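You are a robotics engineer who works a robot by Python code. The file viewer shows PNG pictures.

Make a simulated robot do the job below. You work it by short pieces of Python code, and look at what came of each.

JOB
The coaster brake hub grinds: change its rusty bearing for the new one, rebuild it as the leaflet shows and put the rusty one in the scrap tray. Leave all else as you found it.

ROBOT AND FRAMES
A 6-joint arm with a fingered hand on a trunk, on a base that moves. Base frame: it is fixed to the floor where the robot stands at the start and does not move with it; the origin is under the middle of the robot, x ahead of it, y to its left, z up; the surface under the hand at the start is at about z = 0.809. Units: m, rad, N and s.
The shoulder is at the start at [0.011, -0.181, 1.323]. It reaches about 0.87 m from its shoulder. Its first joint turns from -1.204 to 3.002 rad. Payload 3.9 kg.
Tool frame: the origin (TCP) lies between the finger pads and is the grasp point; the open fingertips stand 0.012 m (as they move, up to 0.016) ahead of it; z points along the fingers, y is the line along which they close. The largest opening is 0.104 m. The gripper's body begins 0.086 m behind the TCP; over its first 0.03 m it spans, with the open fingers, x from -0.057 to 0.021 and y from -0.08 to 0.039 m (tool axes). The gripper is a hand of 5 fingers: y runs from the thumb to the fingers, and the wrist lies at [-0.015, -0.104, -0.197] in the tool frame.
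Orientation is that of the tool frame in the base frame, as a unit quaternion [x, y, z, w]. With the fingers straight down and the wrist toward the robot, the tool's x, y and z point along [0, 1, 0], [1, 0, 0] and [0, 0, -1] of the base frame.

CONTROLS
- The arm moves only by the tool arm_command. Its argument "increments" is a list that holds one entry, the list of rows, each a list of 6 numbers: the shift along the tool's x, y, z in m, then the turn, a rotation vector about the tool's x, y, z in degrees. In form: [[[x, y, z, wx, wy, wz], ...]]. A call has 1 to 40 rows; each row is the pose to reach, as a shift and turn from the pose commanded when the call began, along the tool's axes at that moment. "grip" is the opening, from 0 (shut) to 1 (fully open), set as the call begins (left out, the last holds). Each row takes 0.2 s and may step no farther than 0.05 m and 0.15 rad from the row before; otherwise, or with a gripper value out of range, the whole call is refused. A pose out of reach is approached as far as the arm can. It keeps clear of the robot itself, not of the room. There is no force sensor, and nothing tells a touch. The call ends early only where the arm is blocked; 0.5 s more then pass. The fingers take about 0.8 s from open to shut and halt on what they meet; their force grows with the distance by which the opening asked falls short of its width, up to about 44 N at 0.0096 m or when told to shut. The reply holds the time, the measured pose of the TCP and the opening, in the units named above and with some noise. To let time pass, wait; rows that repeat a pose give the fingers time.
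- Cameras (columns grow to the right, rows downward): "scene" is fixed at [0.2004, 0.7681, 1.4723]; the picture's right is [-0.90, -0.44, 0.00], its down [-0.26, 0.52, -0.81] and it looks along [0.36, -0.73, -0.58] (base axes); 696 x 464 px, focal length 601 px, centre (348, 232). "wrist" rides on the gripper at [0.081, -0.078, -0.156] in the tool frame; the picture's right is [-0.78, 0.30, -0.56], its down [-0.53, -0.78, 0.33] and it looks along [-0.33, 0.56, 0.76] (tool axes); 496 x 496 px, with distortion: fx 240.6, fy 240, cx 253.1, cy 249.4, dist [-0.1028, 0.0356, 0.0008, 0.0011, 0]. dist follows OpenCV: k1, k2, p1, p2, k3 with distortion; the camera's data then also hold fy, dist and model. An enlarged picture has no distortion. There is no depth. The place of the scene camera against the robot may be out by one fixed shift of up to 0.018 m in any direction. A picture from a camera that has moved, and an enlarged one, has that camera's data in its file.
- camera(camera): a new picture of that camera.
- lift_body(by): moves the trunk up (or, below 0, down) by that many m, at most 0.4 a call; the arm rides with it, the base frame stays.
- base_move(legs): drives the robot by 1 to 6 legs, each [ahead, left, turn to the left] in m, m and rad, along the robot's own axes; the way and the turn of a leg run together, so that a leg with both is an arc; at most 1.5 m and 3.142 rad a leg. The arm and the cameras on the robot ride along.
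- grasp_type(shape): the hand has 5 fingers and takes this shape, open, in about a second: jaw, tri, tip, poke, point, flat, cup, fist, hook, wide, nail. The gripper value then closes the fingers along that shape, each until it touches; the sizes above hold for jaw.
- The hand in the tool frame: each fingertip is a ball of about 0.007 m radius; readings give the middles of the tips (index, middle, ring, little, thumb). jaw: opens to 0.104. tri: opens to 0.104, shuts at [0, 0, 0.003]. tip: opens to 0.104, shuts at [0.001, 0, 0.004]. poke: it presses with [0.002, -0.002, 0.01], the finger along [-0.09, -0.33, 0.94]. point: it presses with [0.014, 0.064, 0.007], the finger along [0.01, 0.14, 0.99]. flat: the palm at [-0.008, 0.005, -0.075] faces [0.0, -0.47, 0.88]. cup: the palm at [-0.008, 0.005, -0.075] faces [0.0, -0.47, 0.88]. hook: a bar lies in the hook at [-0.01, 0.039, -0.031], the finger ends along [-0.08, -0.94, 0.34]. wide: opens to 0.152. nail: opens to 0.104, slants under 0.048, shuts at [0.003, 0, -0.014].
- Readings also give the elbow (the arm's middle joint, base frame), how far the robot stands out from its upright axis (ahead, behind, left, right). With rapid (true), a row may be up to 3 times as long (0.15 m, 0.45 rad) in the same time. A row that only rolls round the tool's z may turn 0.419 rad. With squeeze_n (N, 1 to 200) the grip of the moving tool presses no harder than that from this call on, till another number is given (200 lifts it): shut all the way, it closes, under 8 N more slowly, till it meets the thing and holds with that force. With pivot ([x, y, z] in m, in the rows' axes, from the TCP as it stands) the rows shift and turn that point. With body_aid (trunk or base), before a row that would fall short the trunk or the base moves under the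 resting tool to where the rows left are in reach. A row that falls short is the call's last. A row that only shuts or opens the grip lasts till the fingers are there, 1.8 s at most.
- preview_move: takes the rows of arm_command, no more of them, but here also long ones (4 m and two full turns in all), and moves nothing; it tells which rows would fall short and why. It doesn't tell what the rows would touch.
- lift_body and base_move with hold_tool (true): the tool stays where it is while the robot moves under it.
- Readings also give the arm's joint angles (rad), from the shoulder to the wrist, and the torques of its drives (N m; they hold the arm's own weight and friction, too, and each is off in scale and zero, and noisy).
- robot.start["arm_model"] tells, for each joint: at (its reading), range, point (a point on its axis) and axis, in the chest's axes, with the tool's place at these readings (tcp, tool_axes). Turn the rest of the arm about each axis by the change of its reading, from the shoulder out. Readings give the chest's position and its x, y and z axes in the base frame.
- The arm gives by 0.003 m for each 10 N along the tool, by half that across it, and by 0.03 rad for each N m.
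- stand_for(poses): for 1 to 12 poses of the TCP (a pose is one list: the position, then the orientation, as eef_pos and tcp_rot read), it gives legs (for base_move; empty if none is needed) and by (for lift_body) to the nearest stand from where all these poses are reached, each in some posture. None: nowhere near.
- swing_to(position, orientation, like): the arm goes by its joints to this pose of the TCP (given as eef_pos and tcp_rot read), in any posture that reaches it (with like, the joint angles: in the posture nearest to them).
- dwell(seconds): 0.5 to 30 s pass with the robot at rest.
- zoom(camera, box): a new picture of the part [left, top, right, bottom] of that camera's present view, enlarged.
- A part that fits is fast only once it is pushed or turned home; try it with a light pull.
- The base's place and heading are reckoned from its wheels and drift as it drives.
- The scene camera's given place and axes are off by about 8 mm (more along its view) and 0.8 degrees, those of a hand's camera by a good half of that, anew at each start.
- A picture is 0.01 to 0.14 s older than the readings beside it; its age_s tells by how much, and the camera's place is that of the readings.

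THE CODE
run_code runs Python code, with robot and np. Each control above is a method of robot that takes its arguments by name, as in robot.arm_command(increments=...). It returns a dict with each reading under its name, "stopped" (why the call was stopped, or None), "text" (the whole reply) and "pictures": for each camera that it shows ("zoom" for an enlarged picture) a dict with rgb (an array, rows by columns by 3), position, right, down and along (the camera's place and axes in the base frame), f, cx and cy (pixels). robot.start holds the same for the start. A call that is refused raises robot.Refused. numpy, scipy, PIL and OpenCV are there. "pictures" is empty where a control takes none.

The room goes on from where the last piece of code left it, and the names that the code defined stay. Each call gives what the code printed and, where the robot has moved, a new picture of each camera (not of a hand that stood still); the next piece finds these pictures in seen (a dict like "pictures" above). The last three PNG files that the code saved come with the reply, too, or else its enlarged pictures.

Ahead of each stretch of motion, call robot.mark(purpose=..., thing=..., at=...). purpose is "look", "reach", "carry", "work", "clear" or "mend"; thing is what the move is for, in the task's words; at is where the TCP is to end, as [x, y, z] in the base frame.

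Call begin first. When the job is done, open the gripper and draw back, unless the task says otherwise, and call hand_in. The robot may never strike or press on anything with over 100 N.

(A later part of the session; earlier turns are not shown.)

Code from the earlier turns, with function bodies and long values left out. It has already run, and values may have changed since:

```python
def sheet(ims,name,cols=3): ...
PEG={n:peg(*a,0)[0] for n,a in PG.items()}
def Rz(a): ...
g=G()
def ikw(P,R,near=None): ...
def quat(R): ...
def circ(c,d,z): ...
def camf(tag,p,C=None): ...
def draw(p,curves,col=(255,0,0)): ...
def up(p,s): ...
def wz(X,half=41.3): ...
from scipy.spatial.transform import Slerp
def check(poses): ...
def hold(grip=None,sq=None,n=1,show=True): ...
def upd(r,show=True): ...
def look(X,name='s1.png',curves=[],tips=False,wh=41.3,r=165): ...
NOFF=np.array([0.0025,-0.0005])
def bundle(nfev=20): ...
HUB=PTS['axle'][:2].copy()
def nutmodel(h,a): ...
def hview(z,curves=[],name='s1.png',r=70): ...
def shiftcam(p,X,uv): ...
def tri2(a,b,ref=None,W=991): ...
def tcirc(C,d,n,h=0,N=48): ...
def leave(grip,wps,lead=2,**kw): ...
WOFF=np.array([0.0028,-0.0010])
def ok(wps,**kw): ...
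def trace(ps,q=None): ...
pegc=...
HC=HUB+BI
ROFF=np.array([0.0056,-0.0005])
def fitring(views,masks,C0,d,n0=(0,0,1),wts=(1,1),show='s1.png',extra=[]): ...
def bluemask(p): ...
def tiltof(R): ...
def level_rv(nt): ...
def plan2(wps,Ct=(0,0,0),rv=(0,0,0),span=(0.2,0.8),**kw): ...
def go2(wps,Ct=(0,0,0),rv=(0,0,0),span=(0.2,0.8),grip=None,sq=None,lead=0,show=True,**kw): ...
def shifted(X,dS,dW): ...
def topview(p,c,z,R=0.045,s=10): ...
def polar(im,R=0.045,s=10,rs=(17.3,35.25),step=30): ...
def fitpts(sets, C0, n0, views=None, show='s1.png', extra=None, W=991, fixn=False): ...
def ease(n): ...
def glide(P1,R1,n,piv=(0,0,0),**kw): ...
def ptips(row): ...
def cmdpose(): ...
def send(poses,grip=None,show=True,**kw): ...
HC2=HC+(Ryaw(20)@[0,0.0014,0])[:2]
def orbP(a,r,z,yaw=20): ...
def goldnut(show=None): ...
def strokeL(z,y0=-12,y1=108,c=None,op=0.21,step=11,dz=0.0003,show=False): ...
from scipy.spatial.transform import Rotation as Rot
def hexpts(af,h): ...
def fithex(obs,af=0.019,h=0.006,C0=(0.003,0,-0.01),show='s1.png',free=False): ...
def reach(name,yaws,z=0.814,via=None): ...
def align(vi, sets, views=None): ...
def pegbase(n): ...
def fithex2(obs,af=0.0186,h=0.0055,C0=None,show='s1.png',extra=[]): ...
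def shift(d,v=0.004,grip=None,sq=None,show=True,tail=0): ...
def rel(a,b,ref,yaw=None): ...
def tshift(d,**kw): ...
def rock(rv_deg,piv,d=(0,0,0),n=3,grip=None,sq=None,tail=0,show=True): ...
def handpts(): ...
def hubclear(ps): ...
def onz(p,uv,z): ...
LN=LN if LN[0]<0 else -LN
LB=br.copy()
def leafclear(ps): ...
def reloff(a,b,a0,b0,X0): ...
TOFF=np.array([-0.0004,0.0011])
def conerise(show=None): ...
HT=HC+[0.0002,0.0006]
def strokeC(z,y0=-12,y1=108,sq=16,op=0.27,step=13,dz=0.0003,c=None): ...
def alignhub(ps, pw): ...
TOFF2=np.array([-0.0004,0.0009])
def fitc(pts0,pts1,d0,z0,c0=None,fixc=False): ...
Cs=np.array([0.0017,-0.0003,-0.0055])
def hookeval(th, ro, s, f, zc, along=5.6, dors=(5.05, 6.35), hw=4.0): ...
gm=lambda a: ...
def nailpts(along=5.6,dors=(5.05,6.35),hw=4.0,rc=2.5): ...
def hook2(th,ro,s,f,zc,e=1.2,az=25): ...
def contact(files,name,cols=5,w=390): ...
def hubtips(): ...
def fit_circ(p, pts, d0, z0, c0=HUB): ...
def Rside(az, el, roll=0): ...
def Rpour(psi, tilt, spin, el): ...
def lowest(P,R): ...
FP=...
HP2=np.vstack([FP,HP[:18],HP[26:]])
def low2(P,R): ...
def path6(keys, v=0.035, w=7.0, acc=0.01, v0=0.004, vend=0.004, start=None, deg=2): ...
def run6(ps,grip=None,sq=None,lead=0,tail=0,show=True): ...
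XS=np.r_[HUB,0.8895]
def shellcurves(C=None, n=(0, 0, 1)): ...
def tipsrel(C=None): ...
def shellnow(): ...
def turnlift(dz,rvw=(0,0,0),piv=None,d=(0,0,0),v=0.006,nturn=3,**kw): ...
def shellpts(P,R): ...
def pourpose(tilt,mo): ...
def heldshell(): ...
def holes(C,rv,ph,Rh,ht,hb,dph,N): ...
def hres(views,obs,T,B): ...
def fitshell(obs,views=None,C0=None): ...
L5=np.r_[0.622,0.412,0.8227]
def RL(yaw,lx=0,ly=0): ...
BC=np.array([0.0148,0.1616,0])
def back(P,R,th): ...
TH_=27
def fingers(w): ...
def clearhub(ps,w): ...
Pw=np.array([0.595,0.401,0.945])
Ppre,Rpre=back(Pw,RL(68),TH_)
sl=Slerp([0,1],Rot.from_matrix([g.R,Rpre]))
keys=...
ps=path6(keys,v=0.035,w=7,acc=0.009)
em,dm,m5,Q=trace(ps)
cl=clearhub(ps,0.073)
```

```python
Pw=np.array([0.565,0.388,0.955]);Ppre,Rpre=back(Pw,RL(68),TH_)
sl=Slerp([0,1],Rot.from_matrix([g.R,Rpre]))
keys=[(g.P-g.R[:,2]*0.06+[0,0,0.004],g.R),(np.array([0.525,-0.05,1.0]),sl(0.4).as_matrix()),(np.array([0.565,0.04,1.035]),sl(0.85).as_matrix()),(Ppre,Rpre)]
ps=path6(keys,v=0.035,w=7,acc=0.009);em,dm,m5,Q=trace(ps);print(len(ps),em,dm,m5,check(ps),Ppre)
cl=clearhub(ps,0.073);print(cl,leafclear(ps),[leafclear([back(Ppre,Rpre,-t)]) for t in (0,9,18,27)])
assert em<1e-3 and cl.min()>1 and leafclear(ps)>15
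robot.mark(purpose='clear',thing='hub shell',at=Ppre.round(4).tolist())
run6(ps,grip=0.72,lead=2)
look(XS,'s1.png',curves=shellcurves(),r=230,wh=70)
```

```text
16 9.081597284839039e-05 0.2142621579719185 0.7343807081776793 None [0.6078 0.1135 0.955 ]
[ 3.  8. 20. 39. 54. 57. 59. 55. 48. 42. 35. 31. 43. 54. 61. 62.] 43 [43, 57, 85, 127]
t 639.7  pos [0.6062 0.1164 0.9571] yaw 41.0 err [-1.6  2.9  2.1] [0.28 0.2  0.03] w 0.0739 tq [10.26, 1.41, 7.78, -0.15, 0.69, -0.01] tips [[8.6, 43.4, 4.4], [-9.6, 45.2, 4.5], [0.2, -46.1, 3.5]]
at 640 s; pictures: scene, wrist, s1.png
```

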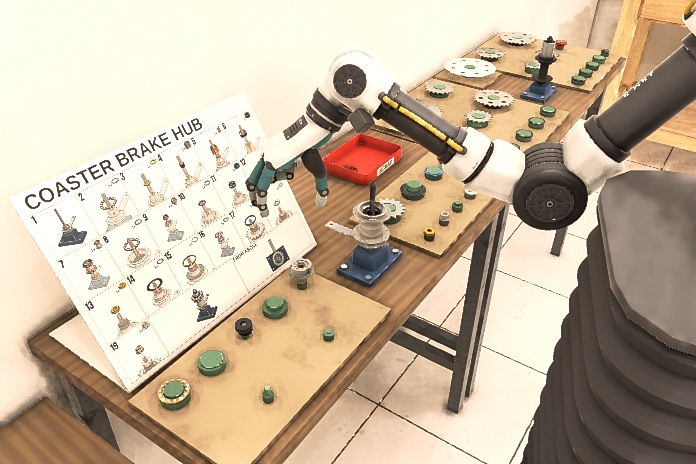

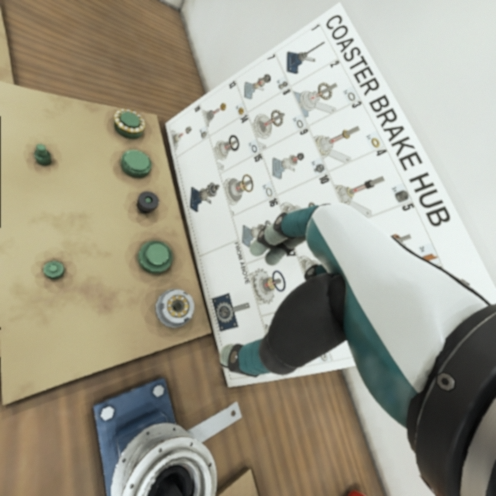

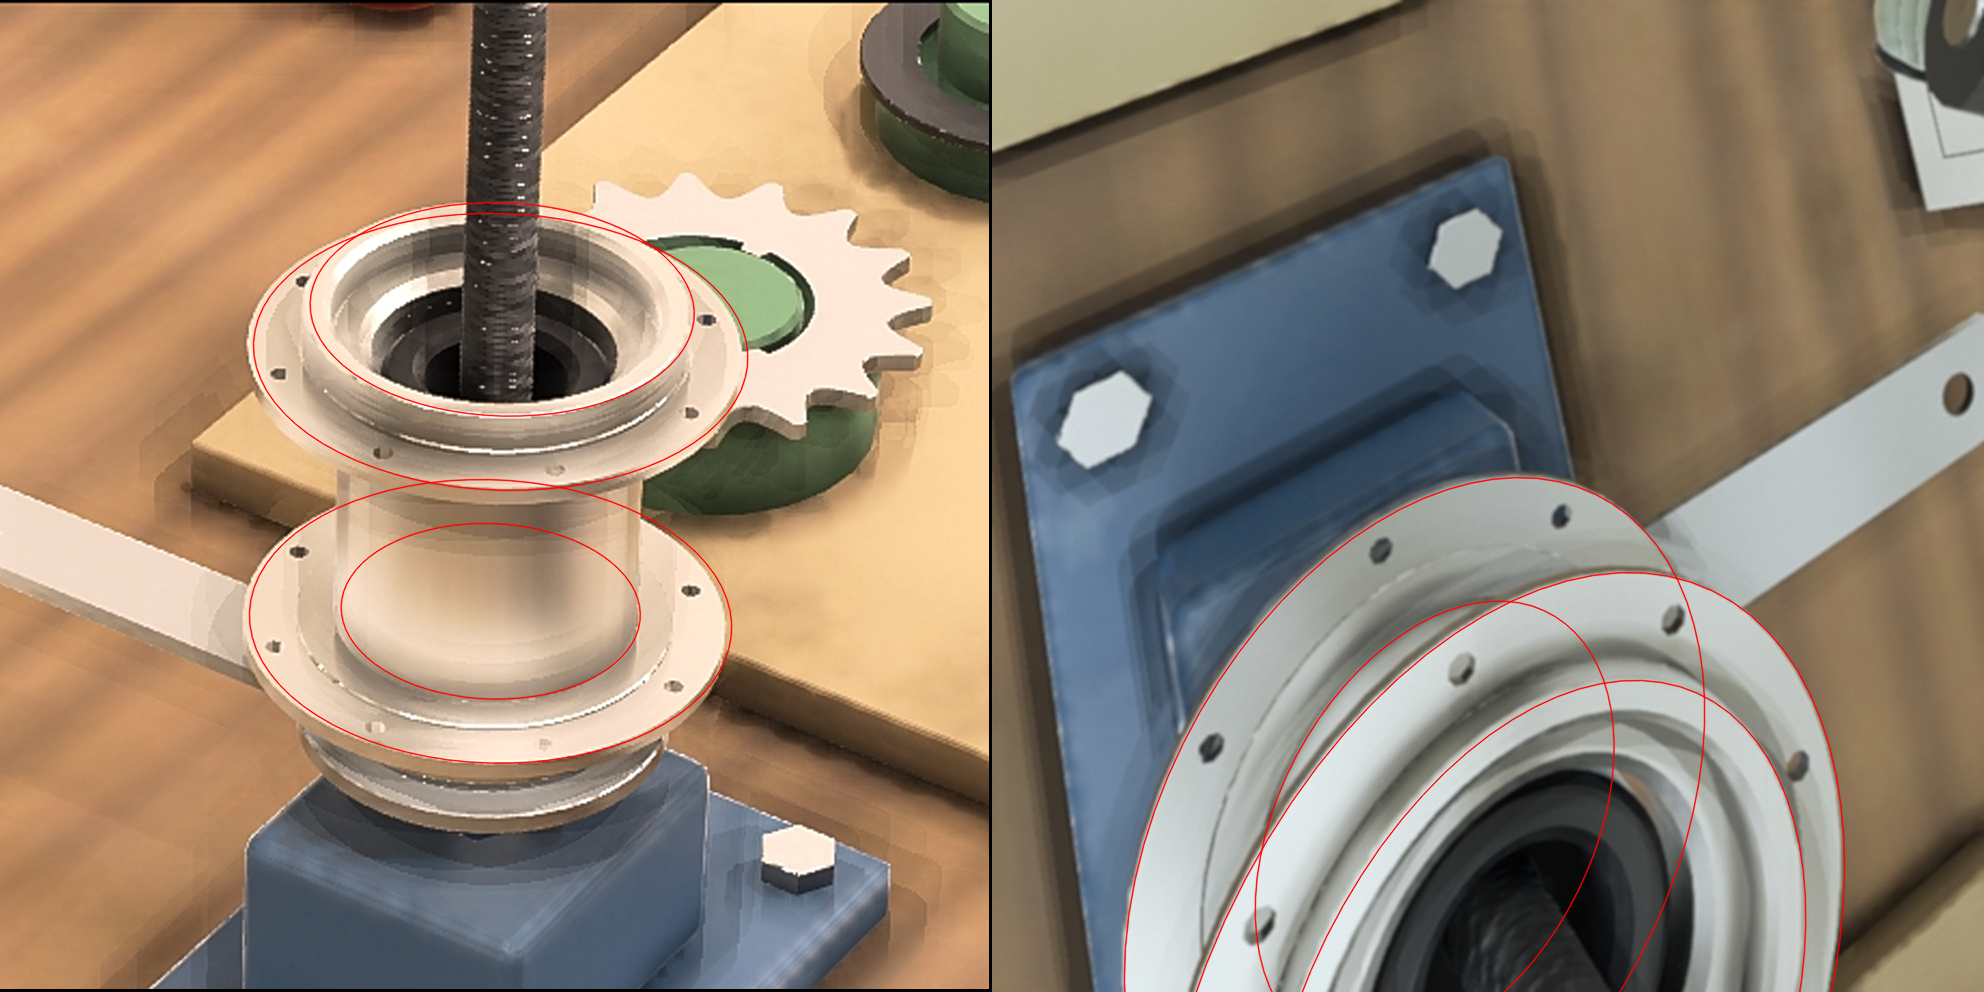

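```python
REF0=dict(cmd=g.P.copy(),R=g.R.copy(),mP=g.mP.copy(),mR=g.mR.copy(),full=robot.camera(camera='wrist')['pictures']['wrist'],scene=robot.camera(camera='scene')['pictures']['scene'],base=list(g.r['robot x, y, heading']))
look(L5,'s2.png',curves=[circ(L5[:2],0.042,0.8238),circ(L5[:2],0.0292,0.8238)],r=200,wh=41.3)
REF0['L5']=list(g.views)
robot.mark(purpose='reach',thing='new bearing',at=Pw.round(4).tolist())
r=robot.base_move(legs=[[0.0,0.0,float(np.radians(TH_))]])
g.P,g.R,_=cmdpose();upd(r);print(r['robot x, y, heading'],r['stopped'])
look(L5,'s1.png',curves=[circ(L5[:2],0.042,0.8238),circ(L5[:2],0.0292,0.8238)],r=200,wh=41.3)
```

```text
t 641.6  pos [0.5609 0.397  0.9575] yaw 68.9 err [-0.4  0.5  0.5] [0.02 0.07 0.04] w 0.0739 tq [11.2, 1.13, 7.02, -0.19, 0.98, -0.07] tips [[8.6, 43.4, 4.4], [-9.6, 45.2, 4.5], [0.2, -46.1, 3.5]]
[0.0172, 0.1617, 0.706] None
at 642 s; pictures: scene, wrist, s2.png, s1.png
```

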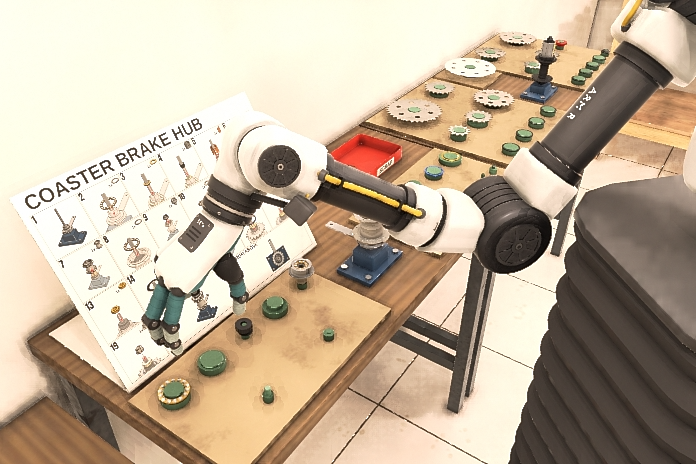

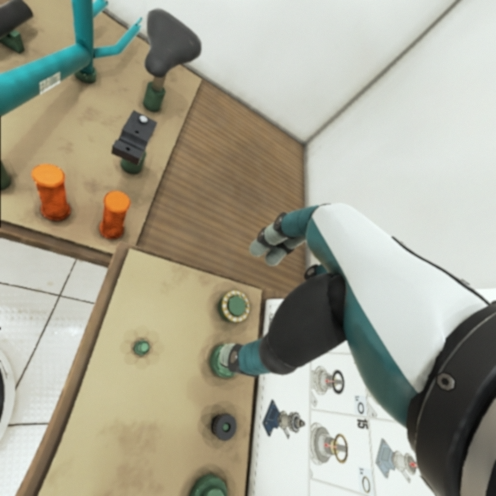

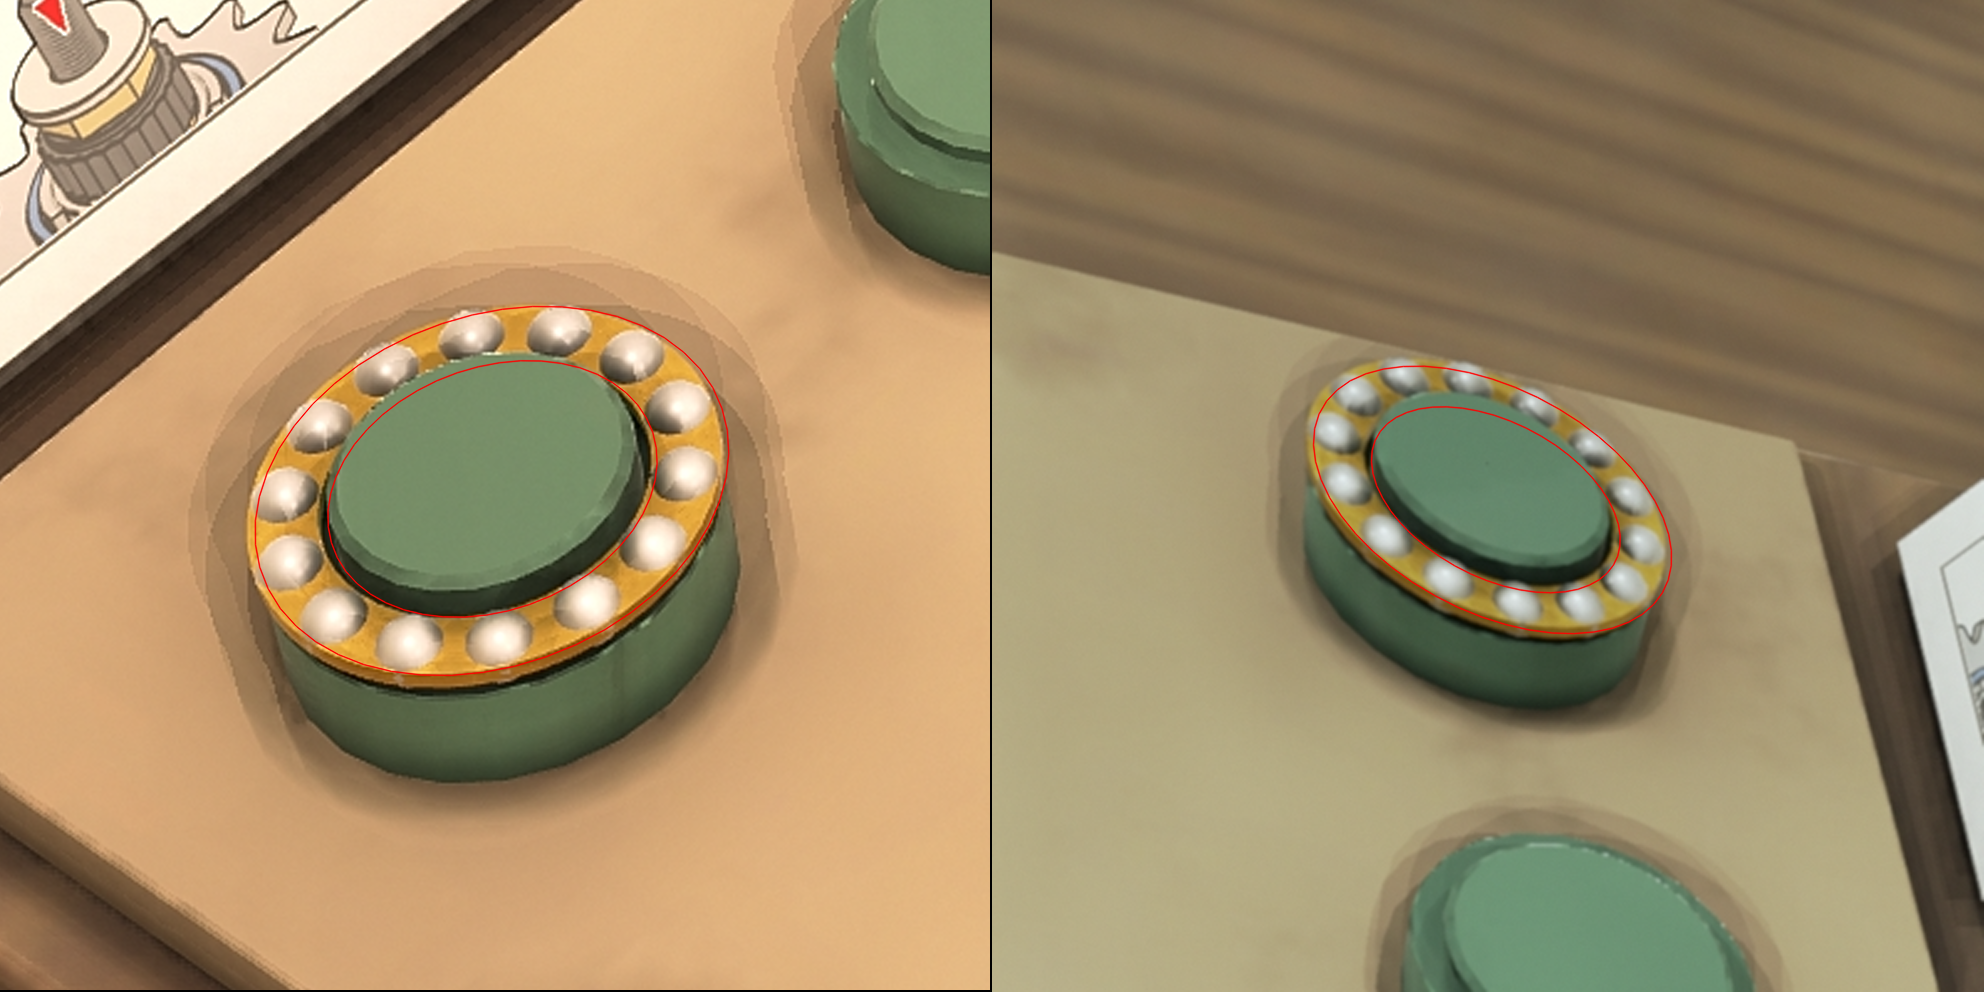

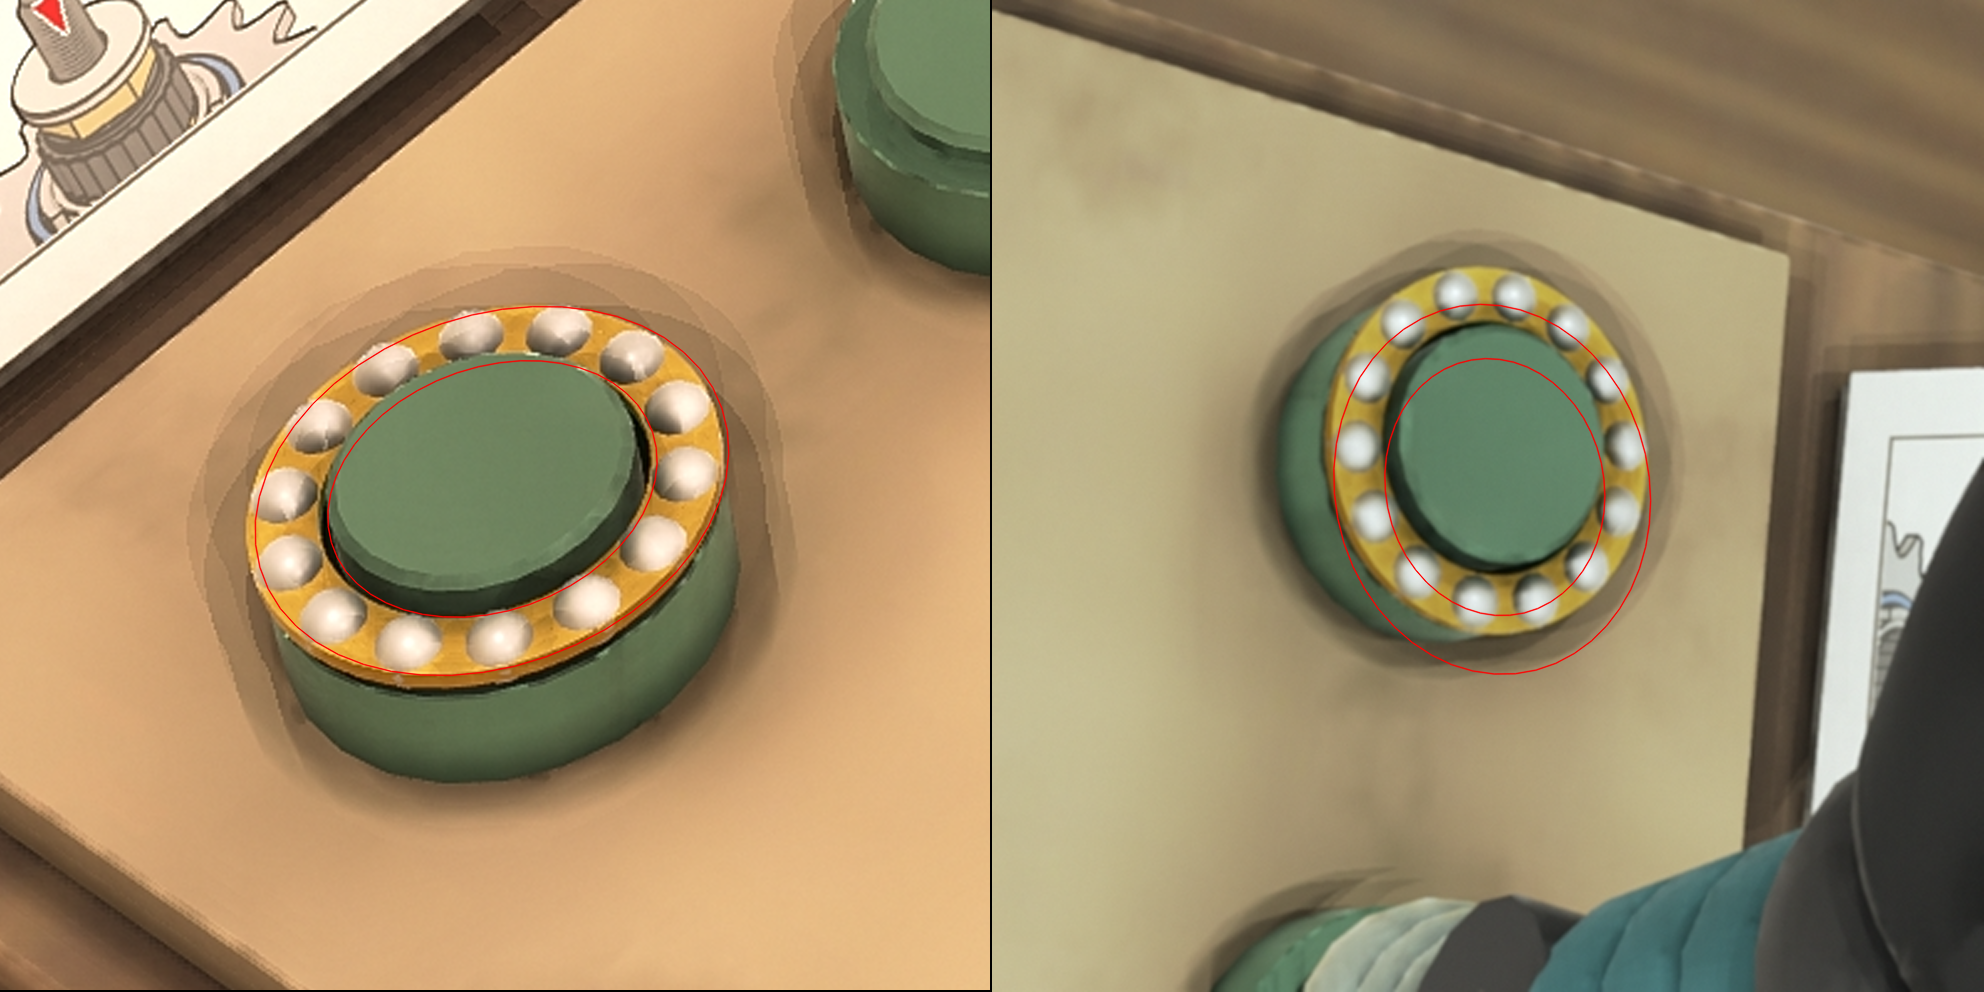

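```python
pw_=g.views[1];NB=onz(pw_,(1488-991,450),0.8238);print(NB)
YB=69;CB=np.array([-0.0003,-0.0014,0.0035])   # where the ring's centre sits in a three-finger grip
Pb=np.r_[NB[:2],0.8242]-RL(YB)@CB
ps=path6([(Pb+[0,0,0.06],RL(YB)),(Pb+[0,0,0.008],RL(YB))],v=0.03,acc=0.007,vend=0.003);print(len(ps),trace(ps)[:3],leafclear(ps),leafclear([(Pb,RL(YB))]))
robot.mark(purpose='reach',thing='new bearing',at=Pb.round(4).tolist())
run6(ps,grip=0.50,sq=8)
tipsrel(np.r_[NB[:2],0.8227])
look(np.r_[NB[:2],0.8227],'s1.png',curves=[circ(NB[:2],0.042,0.8238)],tips=True,r=230,wh=55)
```

```text
[0.6208 0.4159 0.8238]
9 (np.float64(1.8687601774099822e-05), np.float64(0.1330803602536046), np.float64(1.027084611734678)) 26 22
t 643.8  pos [0.6197 0.4171 0.8365] yaw 68.9 err [-1.3 -0.2  0.8] [ 0.11  0.26 -0.07] w 0.0519 tq [12.25, 0.96, 7.86, -0.39, 0.59, -0.02] tips [[9.0, 32.7, 4.2], [-8.8, 33.2, 4.4], [0.6, -33.9, 2.9]]
tips rel [[2.2, 35.0, 9.7], [19.0, 29.0, 9.4], [20.2, -14.5, 69.9], [29.3, -19.2, 75.5], [-13.9, -30.2, 10.9]]
at 644 s; pictures: scene, wrist, s1.png
```

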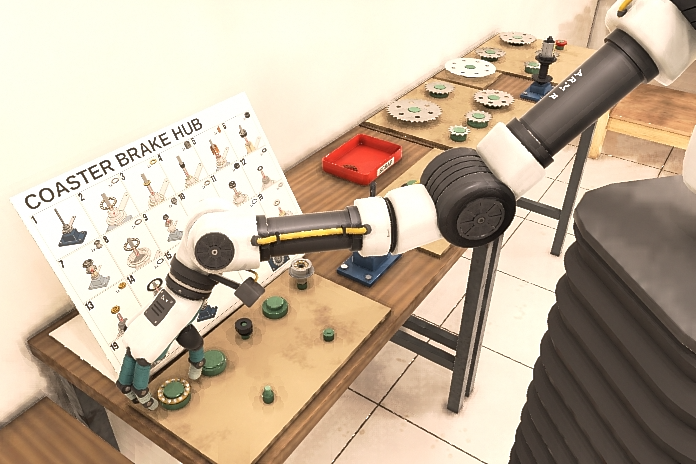

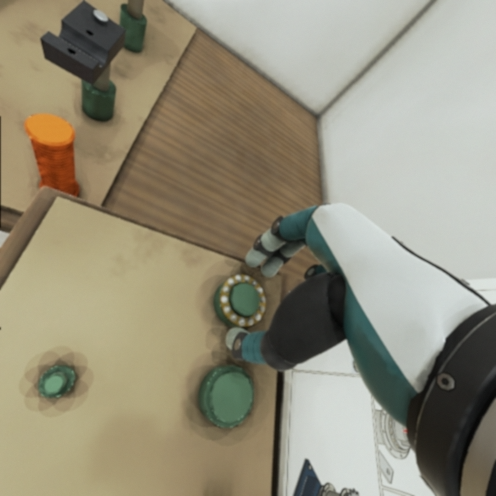

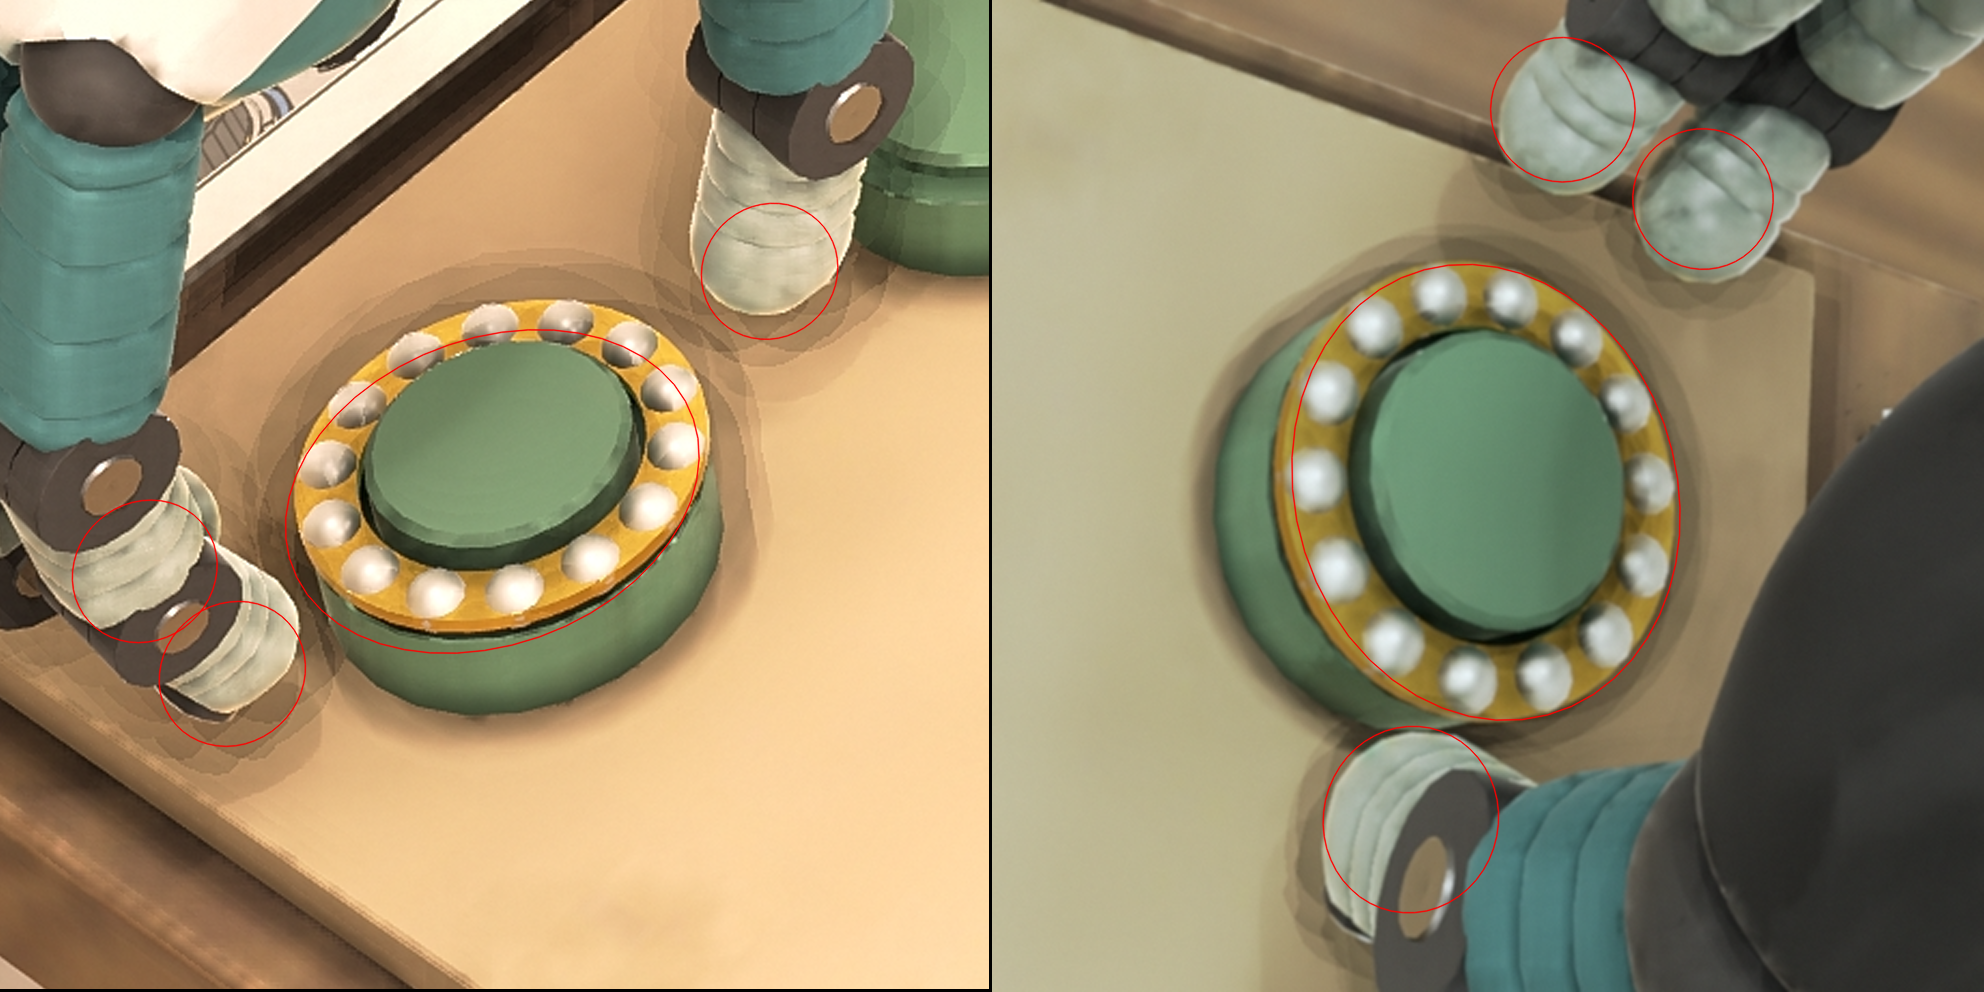

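```python
robot.mark(purpose='reach',thing='new bearing',at=(g.P+[0.0014,0.0003,-0.0088]).round(4).tolist())
tshift([-1.2,0.8,8.8],v=0.003,show=False)
hold(0,7,n=2)
tipsrel(np.r_[NB[:2],0.8227])
look(np.r_[NB[:2],0.8227],'s1.png',r=230,wh=55)
```

```text
t 646.4  pos [0.6207 0.4188 0.828 ] yaw 68.9 err [-1.7  1.2  1.1] [ 0.08  0.27 -0.13] w 0.0345 tq [12.64, 1.05, 7.87, -0.27, 0.67, -0.07] tips [[8.8, 24.2, 4.0], [-8.7, 23.2, 3.1], [-0.4, -28.2, 3.3]]
tips rel [[0.4, 28.7, 1.3], [16.4, 21.5, 2.1], [21.6, -12.3, 66.8], [32.0, -16.3, 73.2], [-9.9, -23.5, 2.0]]
at 646 s; pictures: scene, wrist, s1.png
```

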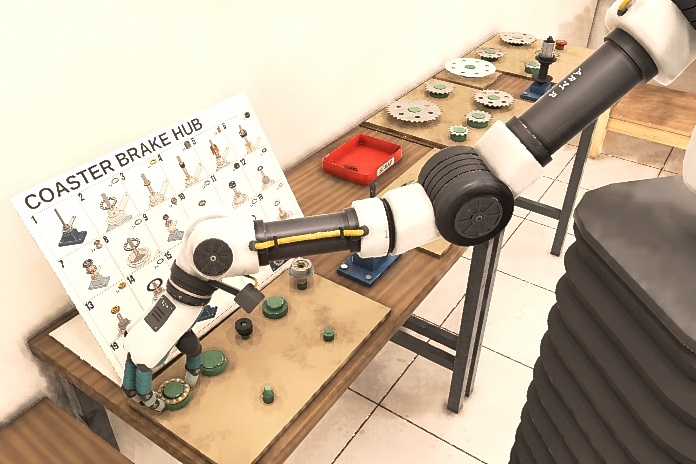

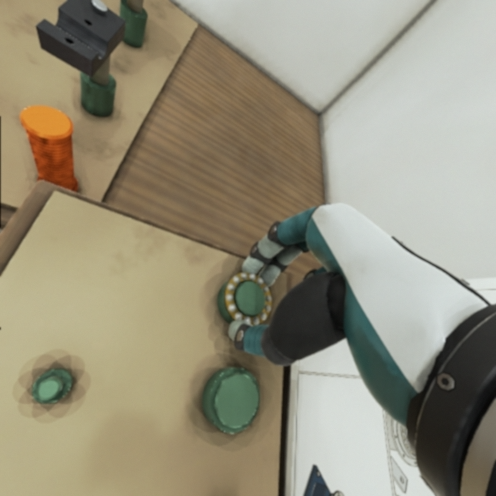

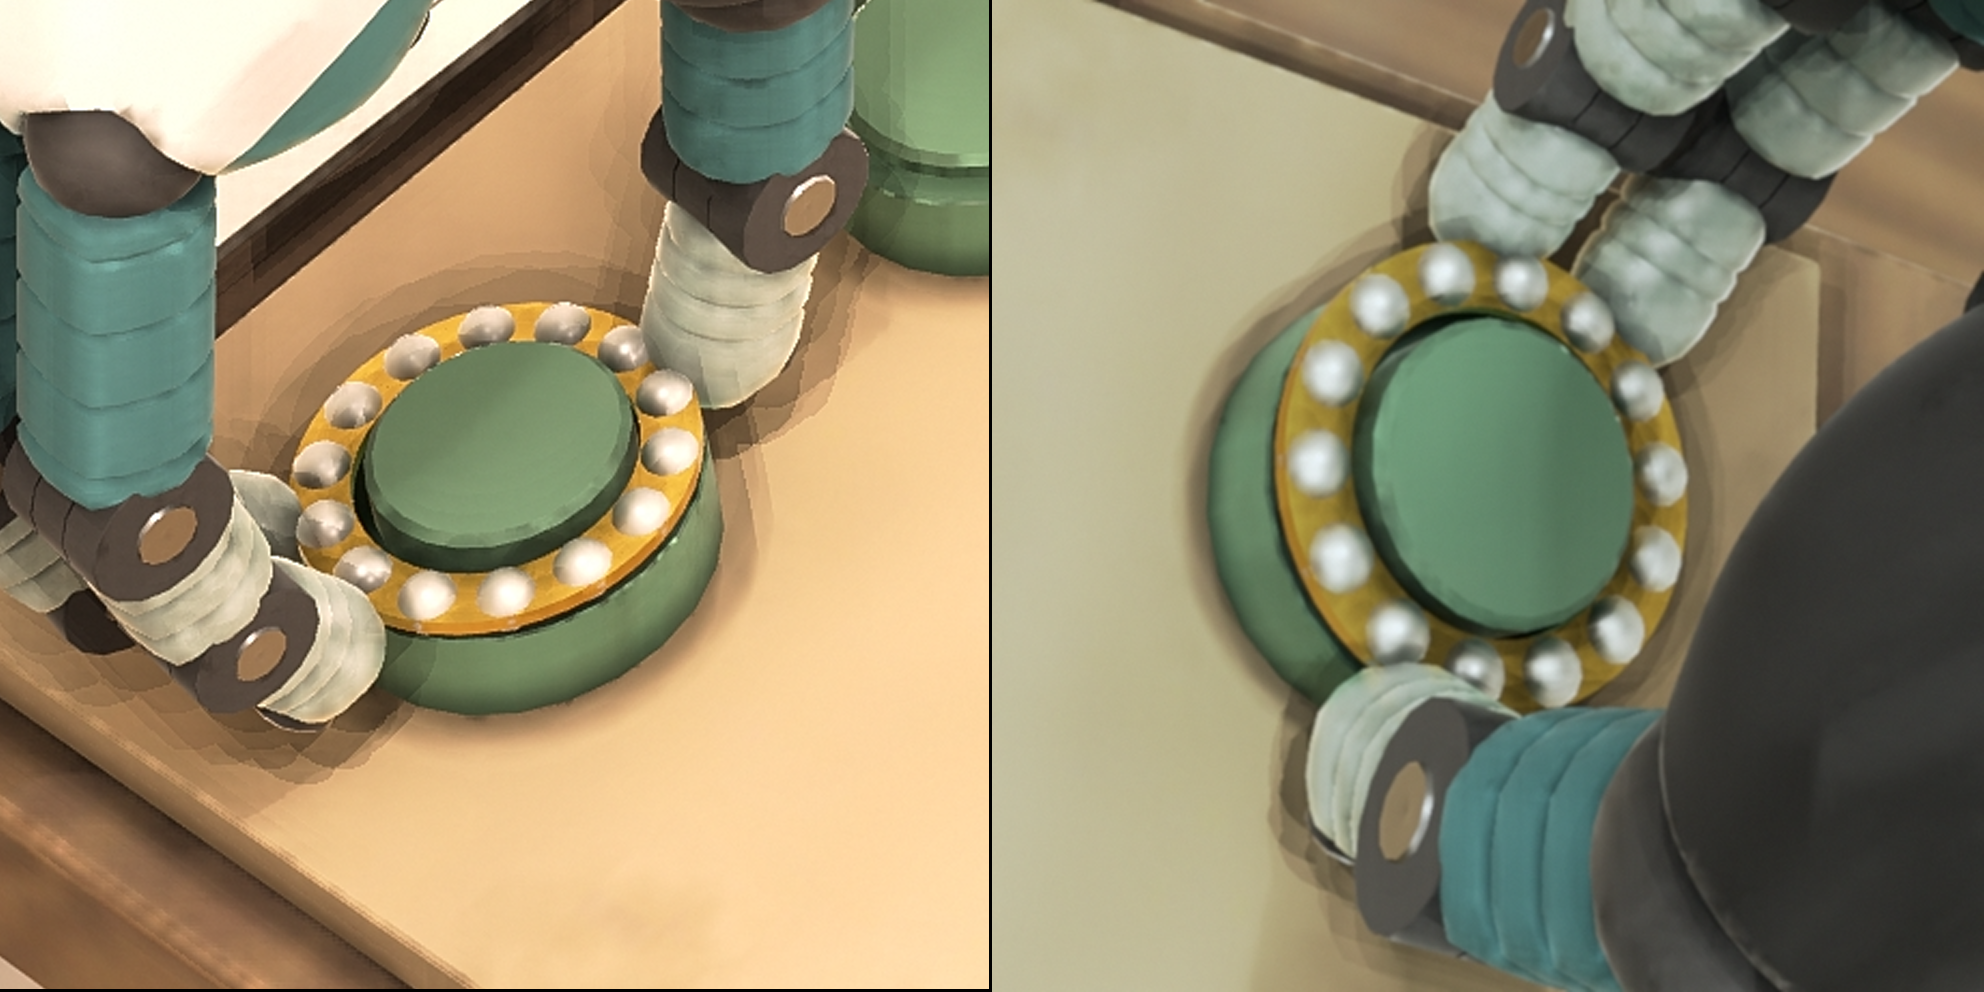

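```python
robot.mark(purpose='carry',thing='new bearing',at=(g.P+[0,-0.001,0.02]).round(4).tolist())
turnlift(0.020,d=[0.0002,-0.0008,0],v=0.004,nturn=2)
look(g.mP+g.mR@CB,'s1.png',r=230,wh=55)
```

```text
t 647.8  pos [0.6202 0.4179 0.8481] yaw 68.9 err [-2.4  1.1  1.2] [ 0.1   0.41 -0.14] w 0.0346 tq [12.76, 2.48, 7.54, -0.31, 0.64, -0.01] tips [[8.3, 23.0, 4.1], [-8.7, 23.2, 3.1], [0.9, -26.6, 3.7]]
at 648 s; pictures: scene, wrist, s1.png
```

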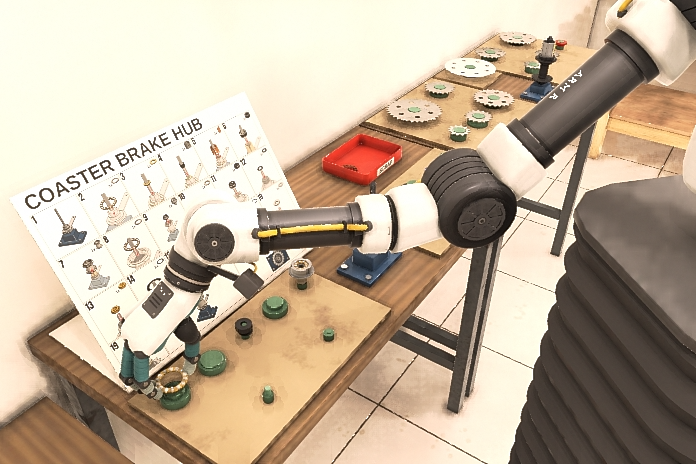

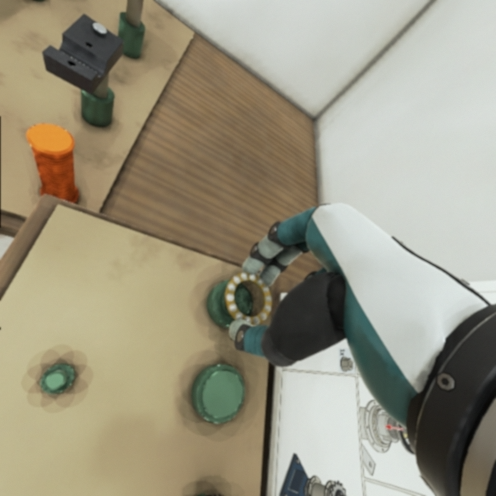

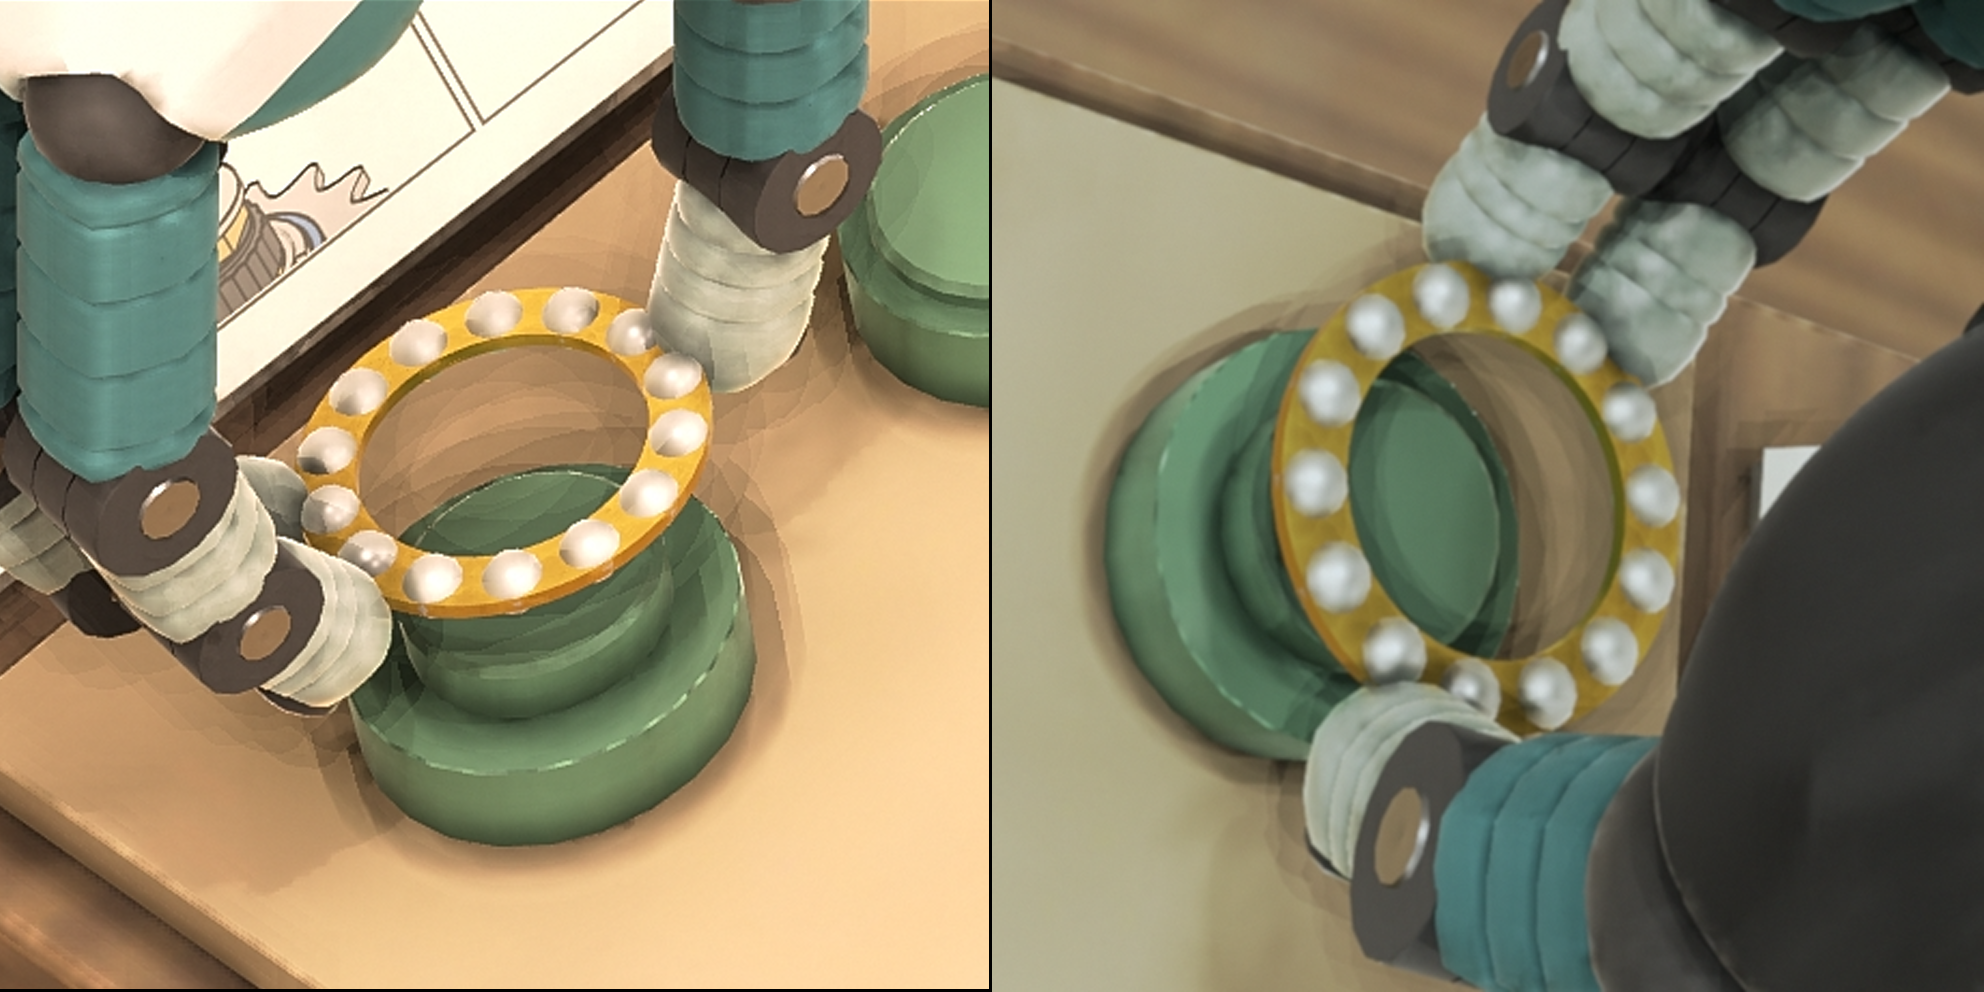

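```python
Ppost=np.array([0.540,0.060,0.992]);Pq,Rq=back(Ppost,RL(28),-28.1)
ps=path6([(g.P+[-0.01,-0.005,0.07],g.R),(Pq,Rq)],v=0.03,w=5,acc=0.007);print(len(ps),trace(ps)[:3],leafclear(ps),Pq)
robot.mark(purpose='carry',thing='new bearing',at=Ppost.round(4).tolist())
run6(ps)
r=robot.base_move(legs=[[-0.0018,0.0015,-0.474]])
g.P,g.R,_=cmdpose();upd(r);print(r['robot x, y, heading'],r['stopped'])
look(np.r_[HUB,0.94],'s1.png',curves=shellcurves()[:3]+[circ(HUB,0.0068,0.970)],r=230,wh=100)
```

```text
11 (np.float64(4.963350402309879e-05), np.float64(0.15004125447403327), np.float64(1.0903870095650519)) 34 [0.5259 0.3194 0.992 ]
t 650.4  pos [0.5263 0.3208 0.9942] yaw 56.3 err [0.4 1.4 2.2] [0.27 0.06 0.18] w 0.0346 tq [8.22, 2.7, 6.54, -0.25, 0.82, -0.07] tips [[8.3, 23.0, 4.1], [-8.7, 23.2, 3.1], [0.9, -26.6, 3.7]]
t 652.2  pos [0.5377 0.0602 0.9937] yaw 28.0 err [-0.6  0.4 -0.3] [ 0.18 -0.   -0.01] w 0.0334 tq [8.99, 0.81, 6.45, -0.46, 0.78, -0.12] tips [[9.3, 22.5, 4.3], [-8.8, 21.7, 3.7], [0.9, -27.2, 3.2]]
[0.0117, 0.1623, 0.208] None
at 652 s; pictures: scene, wrist, s1.png
```

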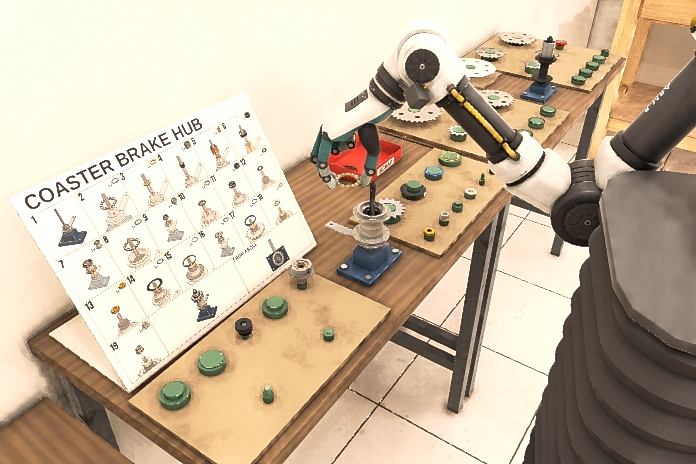

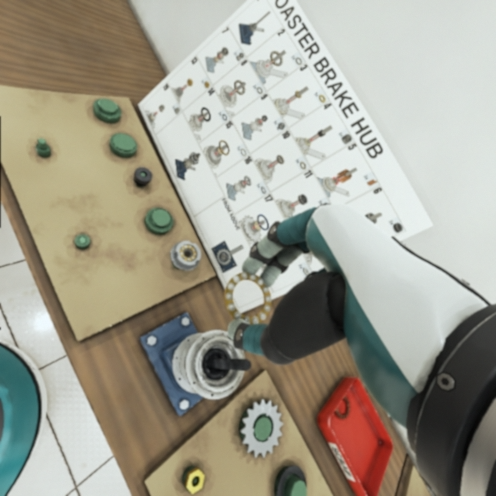

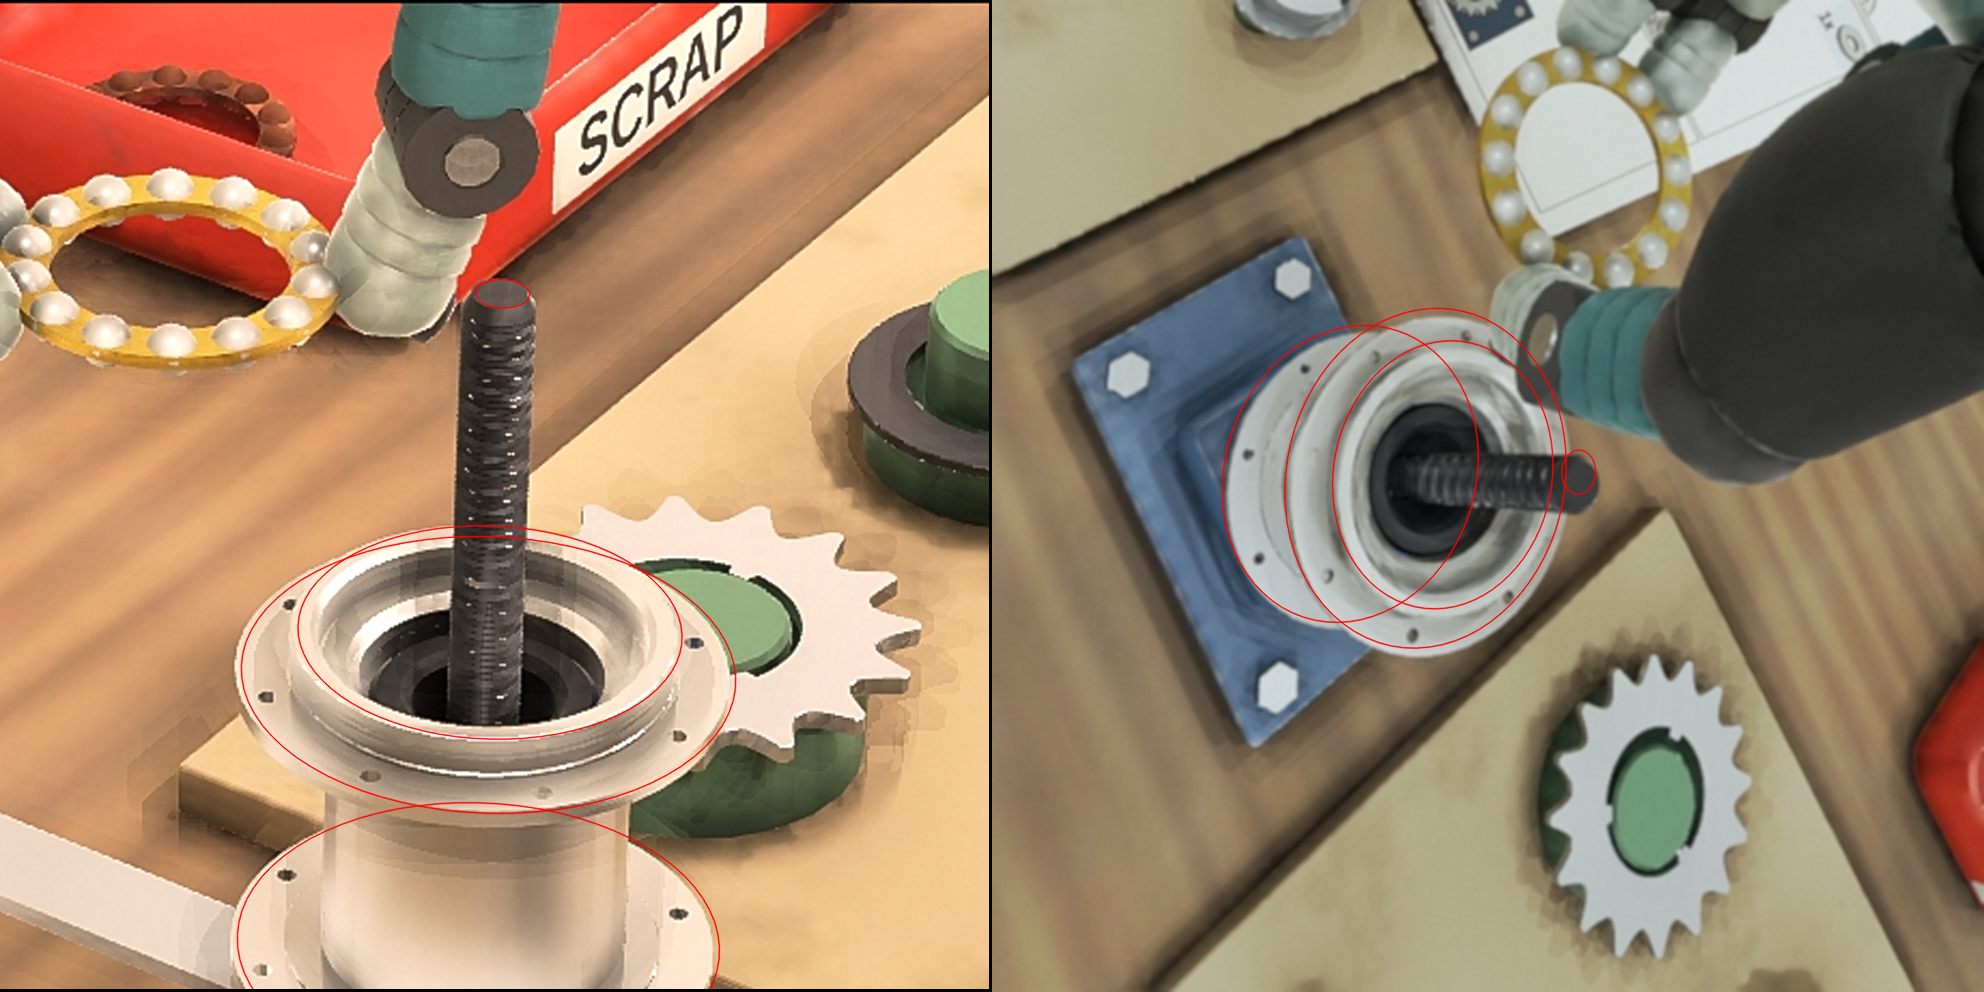

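```python
pwv=g.views[1]
print('axle',(onz(pwv,(1582-991,486),0.970)[:2]-HUB)*1e3)
p5=camf('w',wz(np.r_[L5[:2],0.8277]));p1=camf('w',wz(np.r_[PEG['l1']]))
pr=REF0['L5'][1]
print('L5 before',onz(pr,(1492-991,479),0.8277))
sheet([draw(up(p5,2),[circ(L5[:2],0.0255,0.8277)]),draw(up(p1,2),pegc('l1'))],'s2.png')
```

```text
axle [-0.8206 -2.1756]
L5 before [0.6206 0.4114 0.8277]
at 652 s; pictures: s2.png
```

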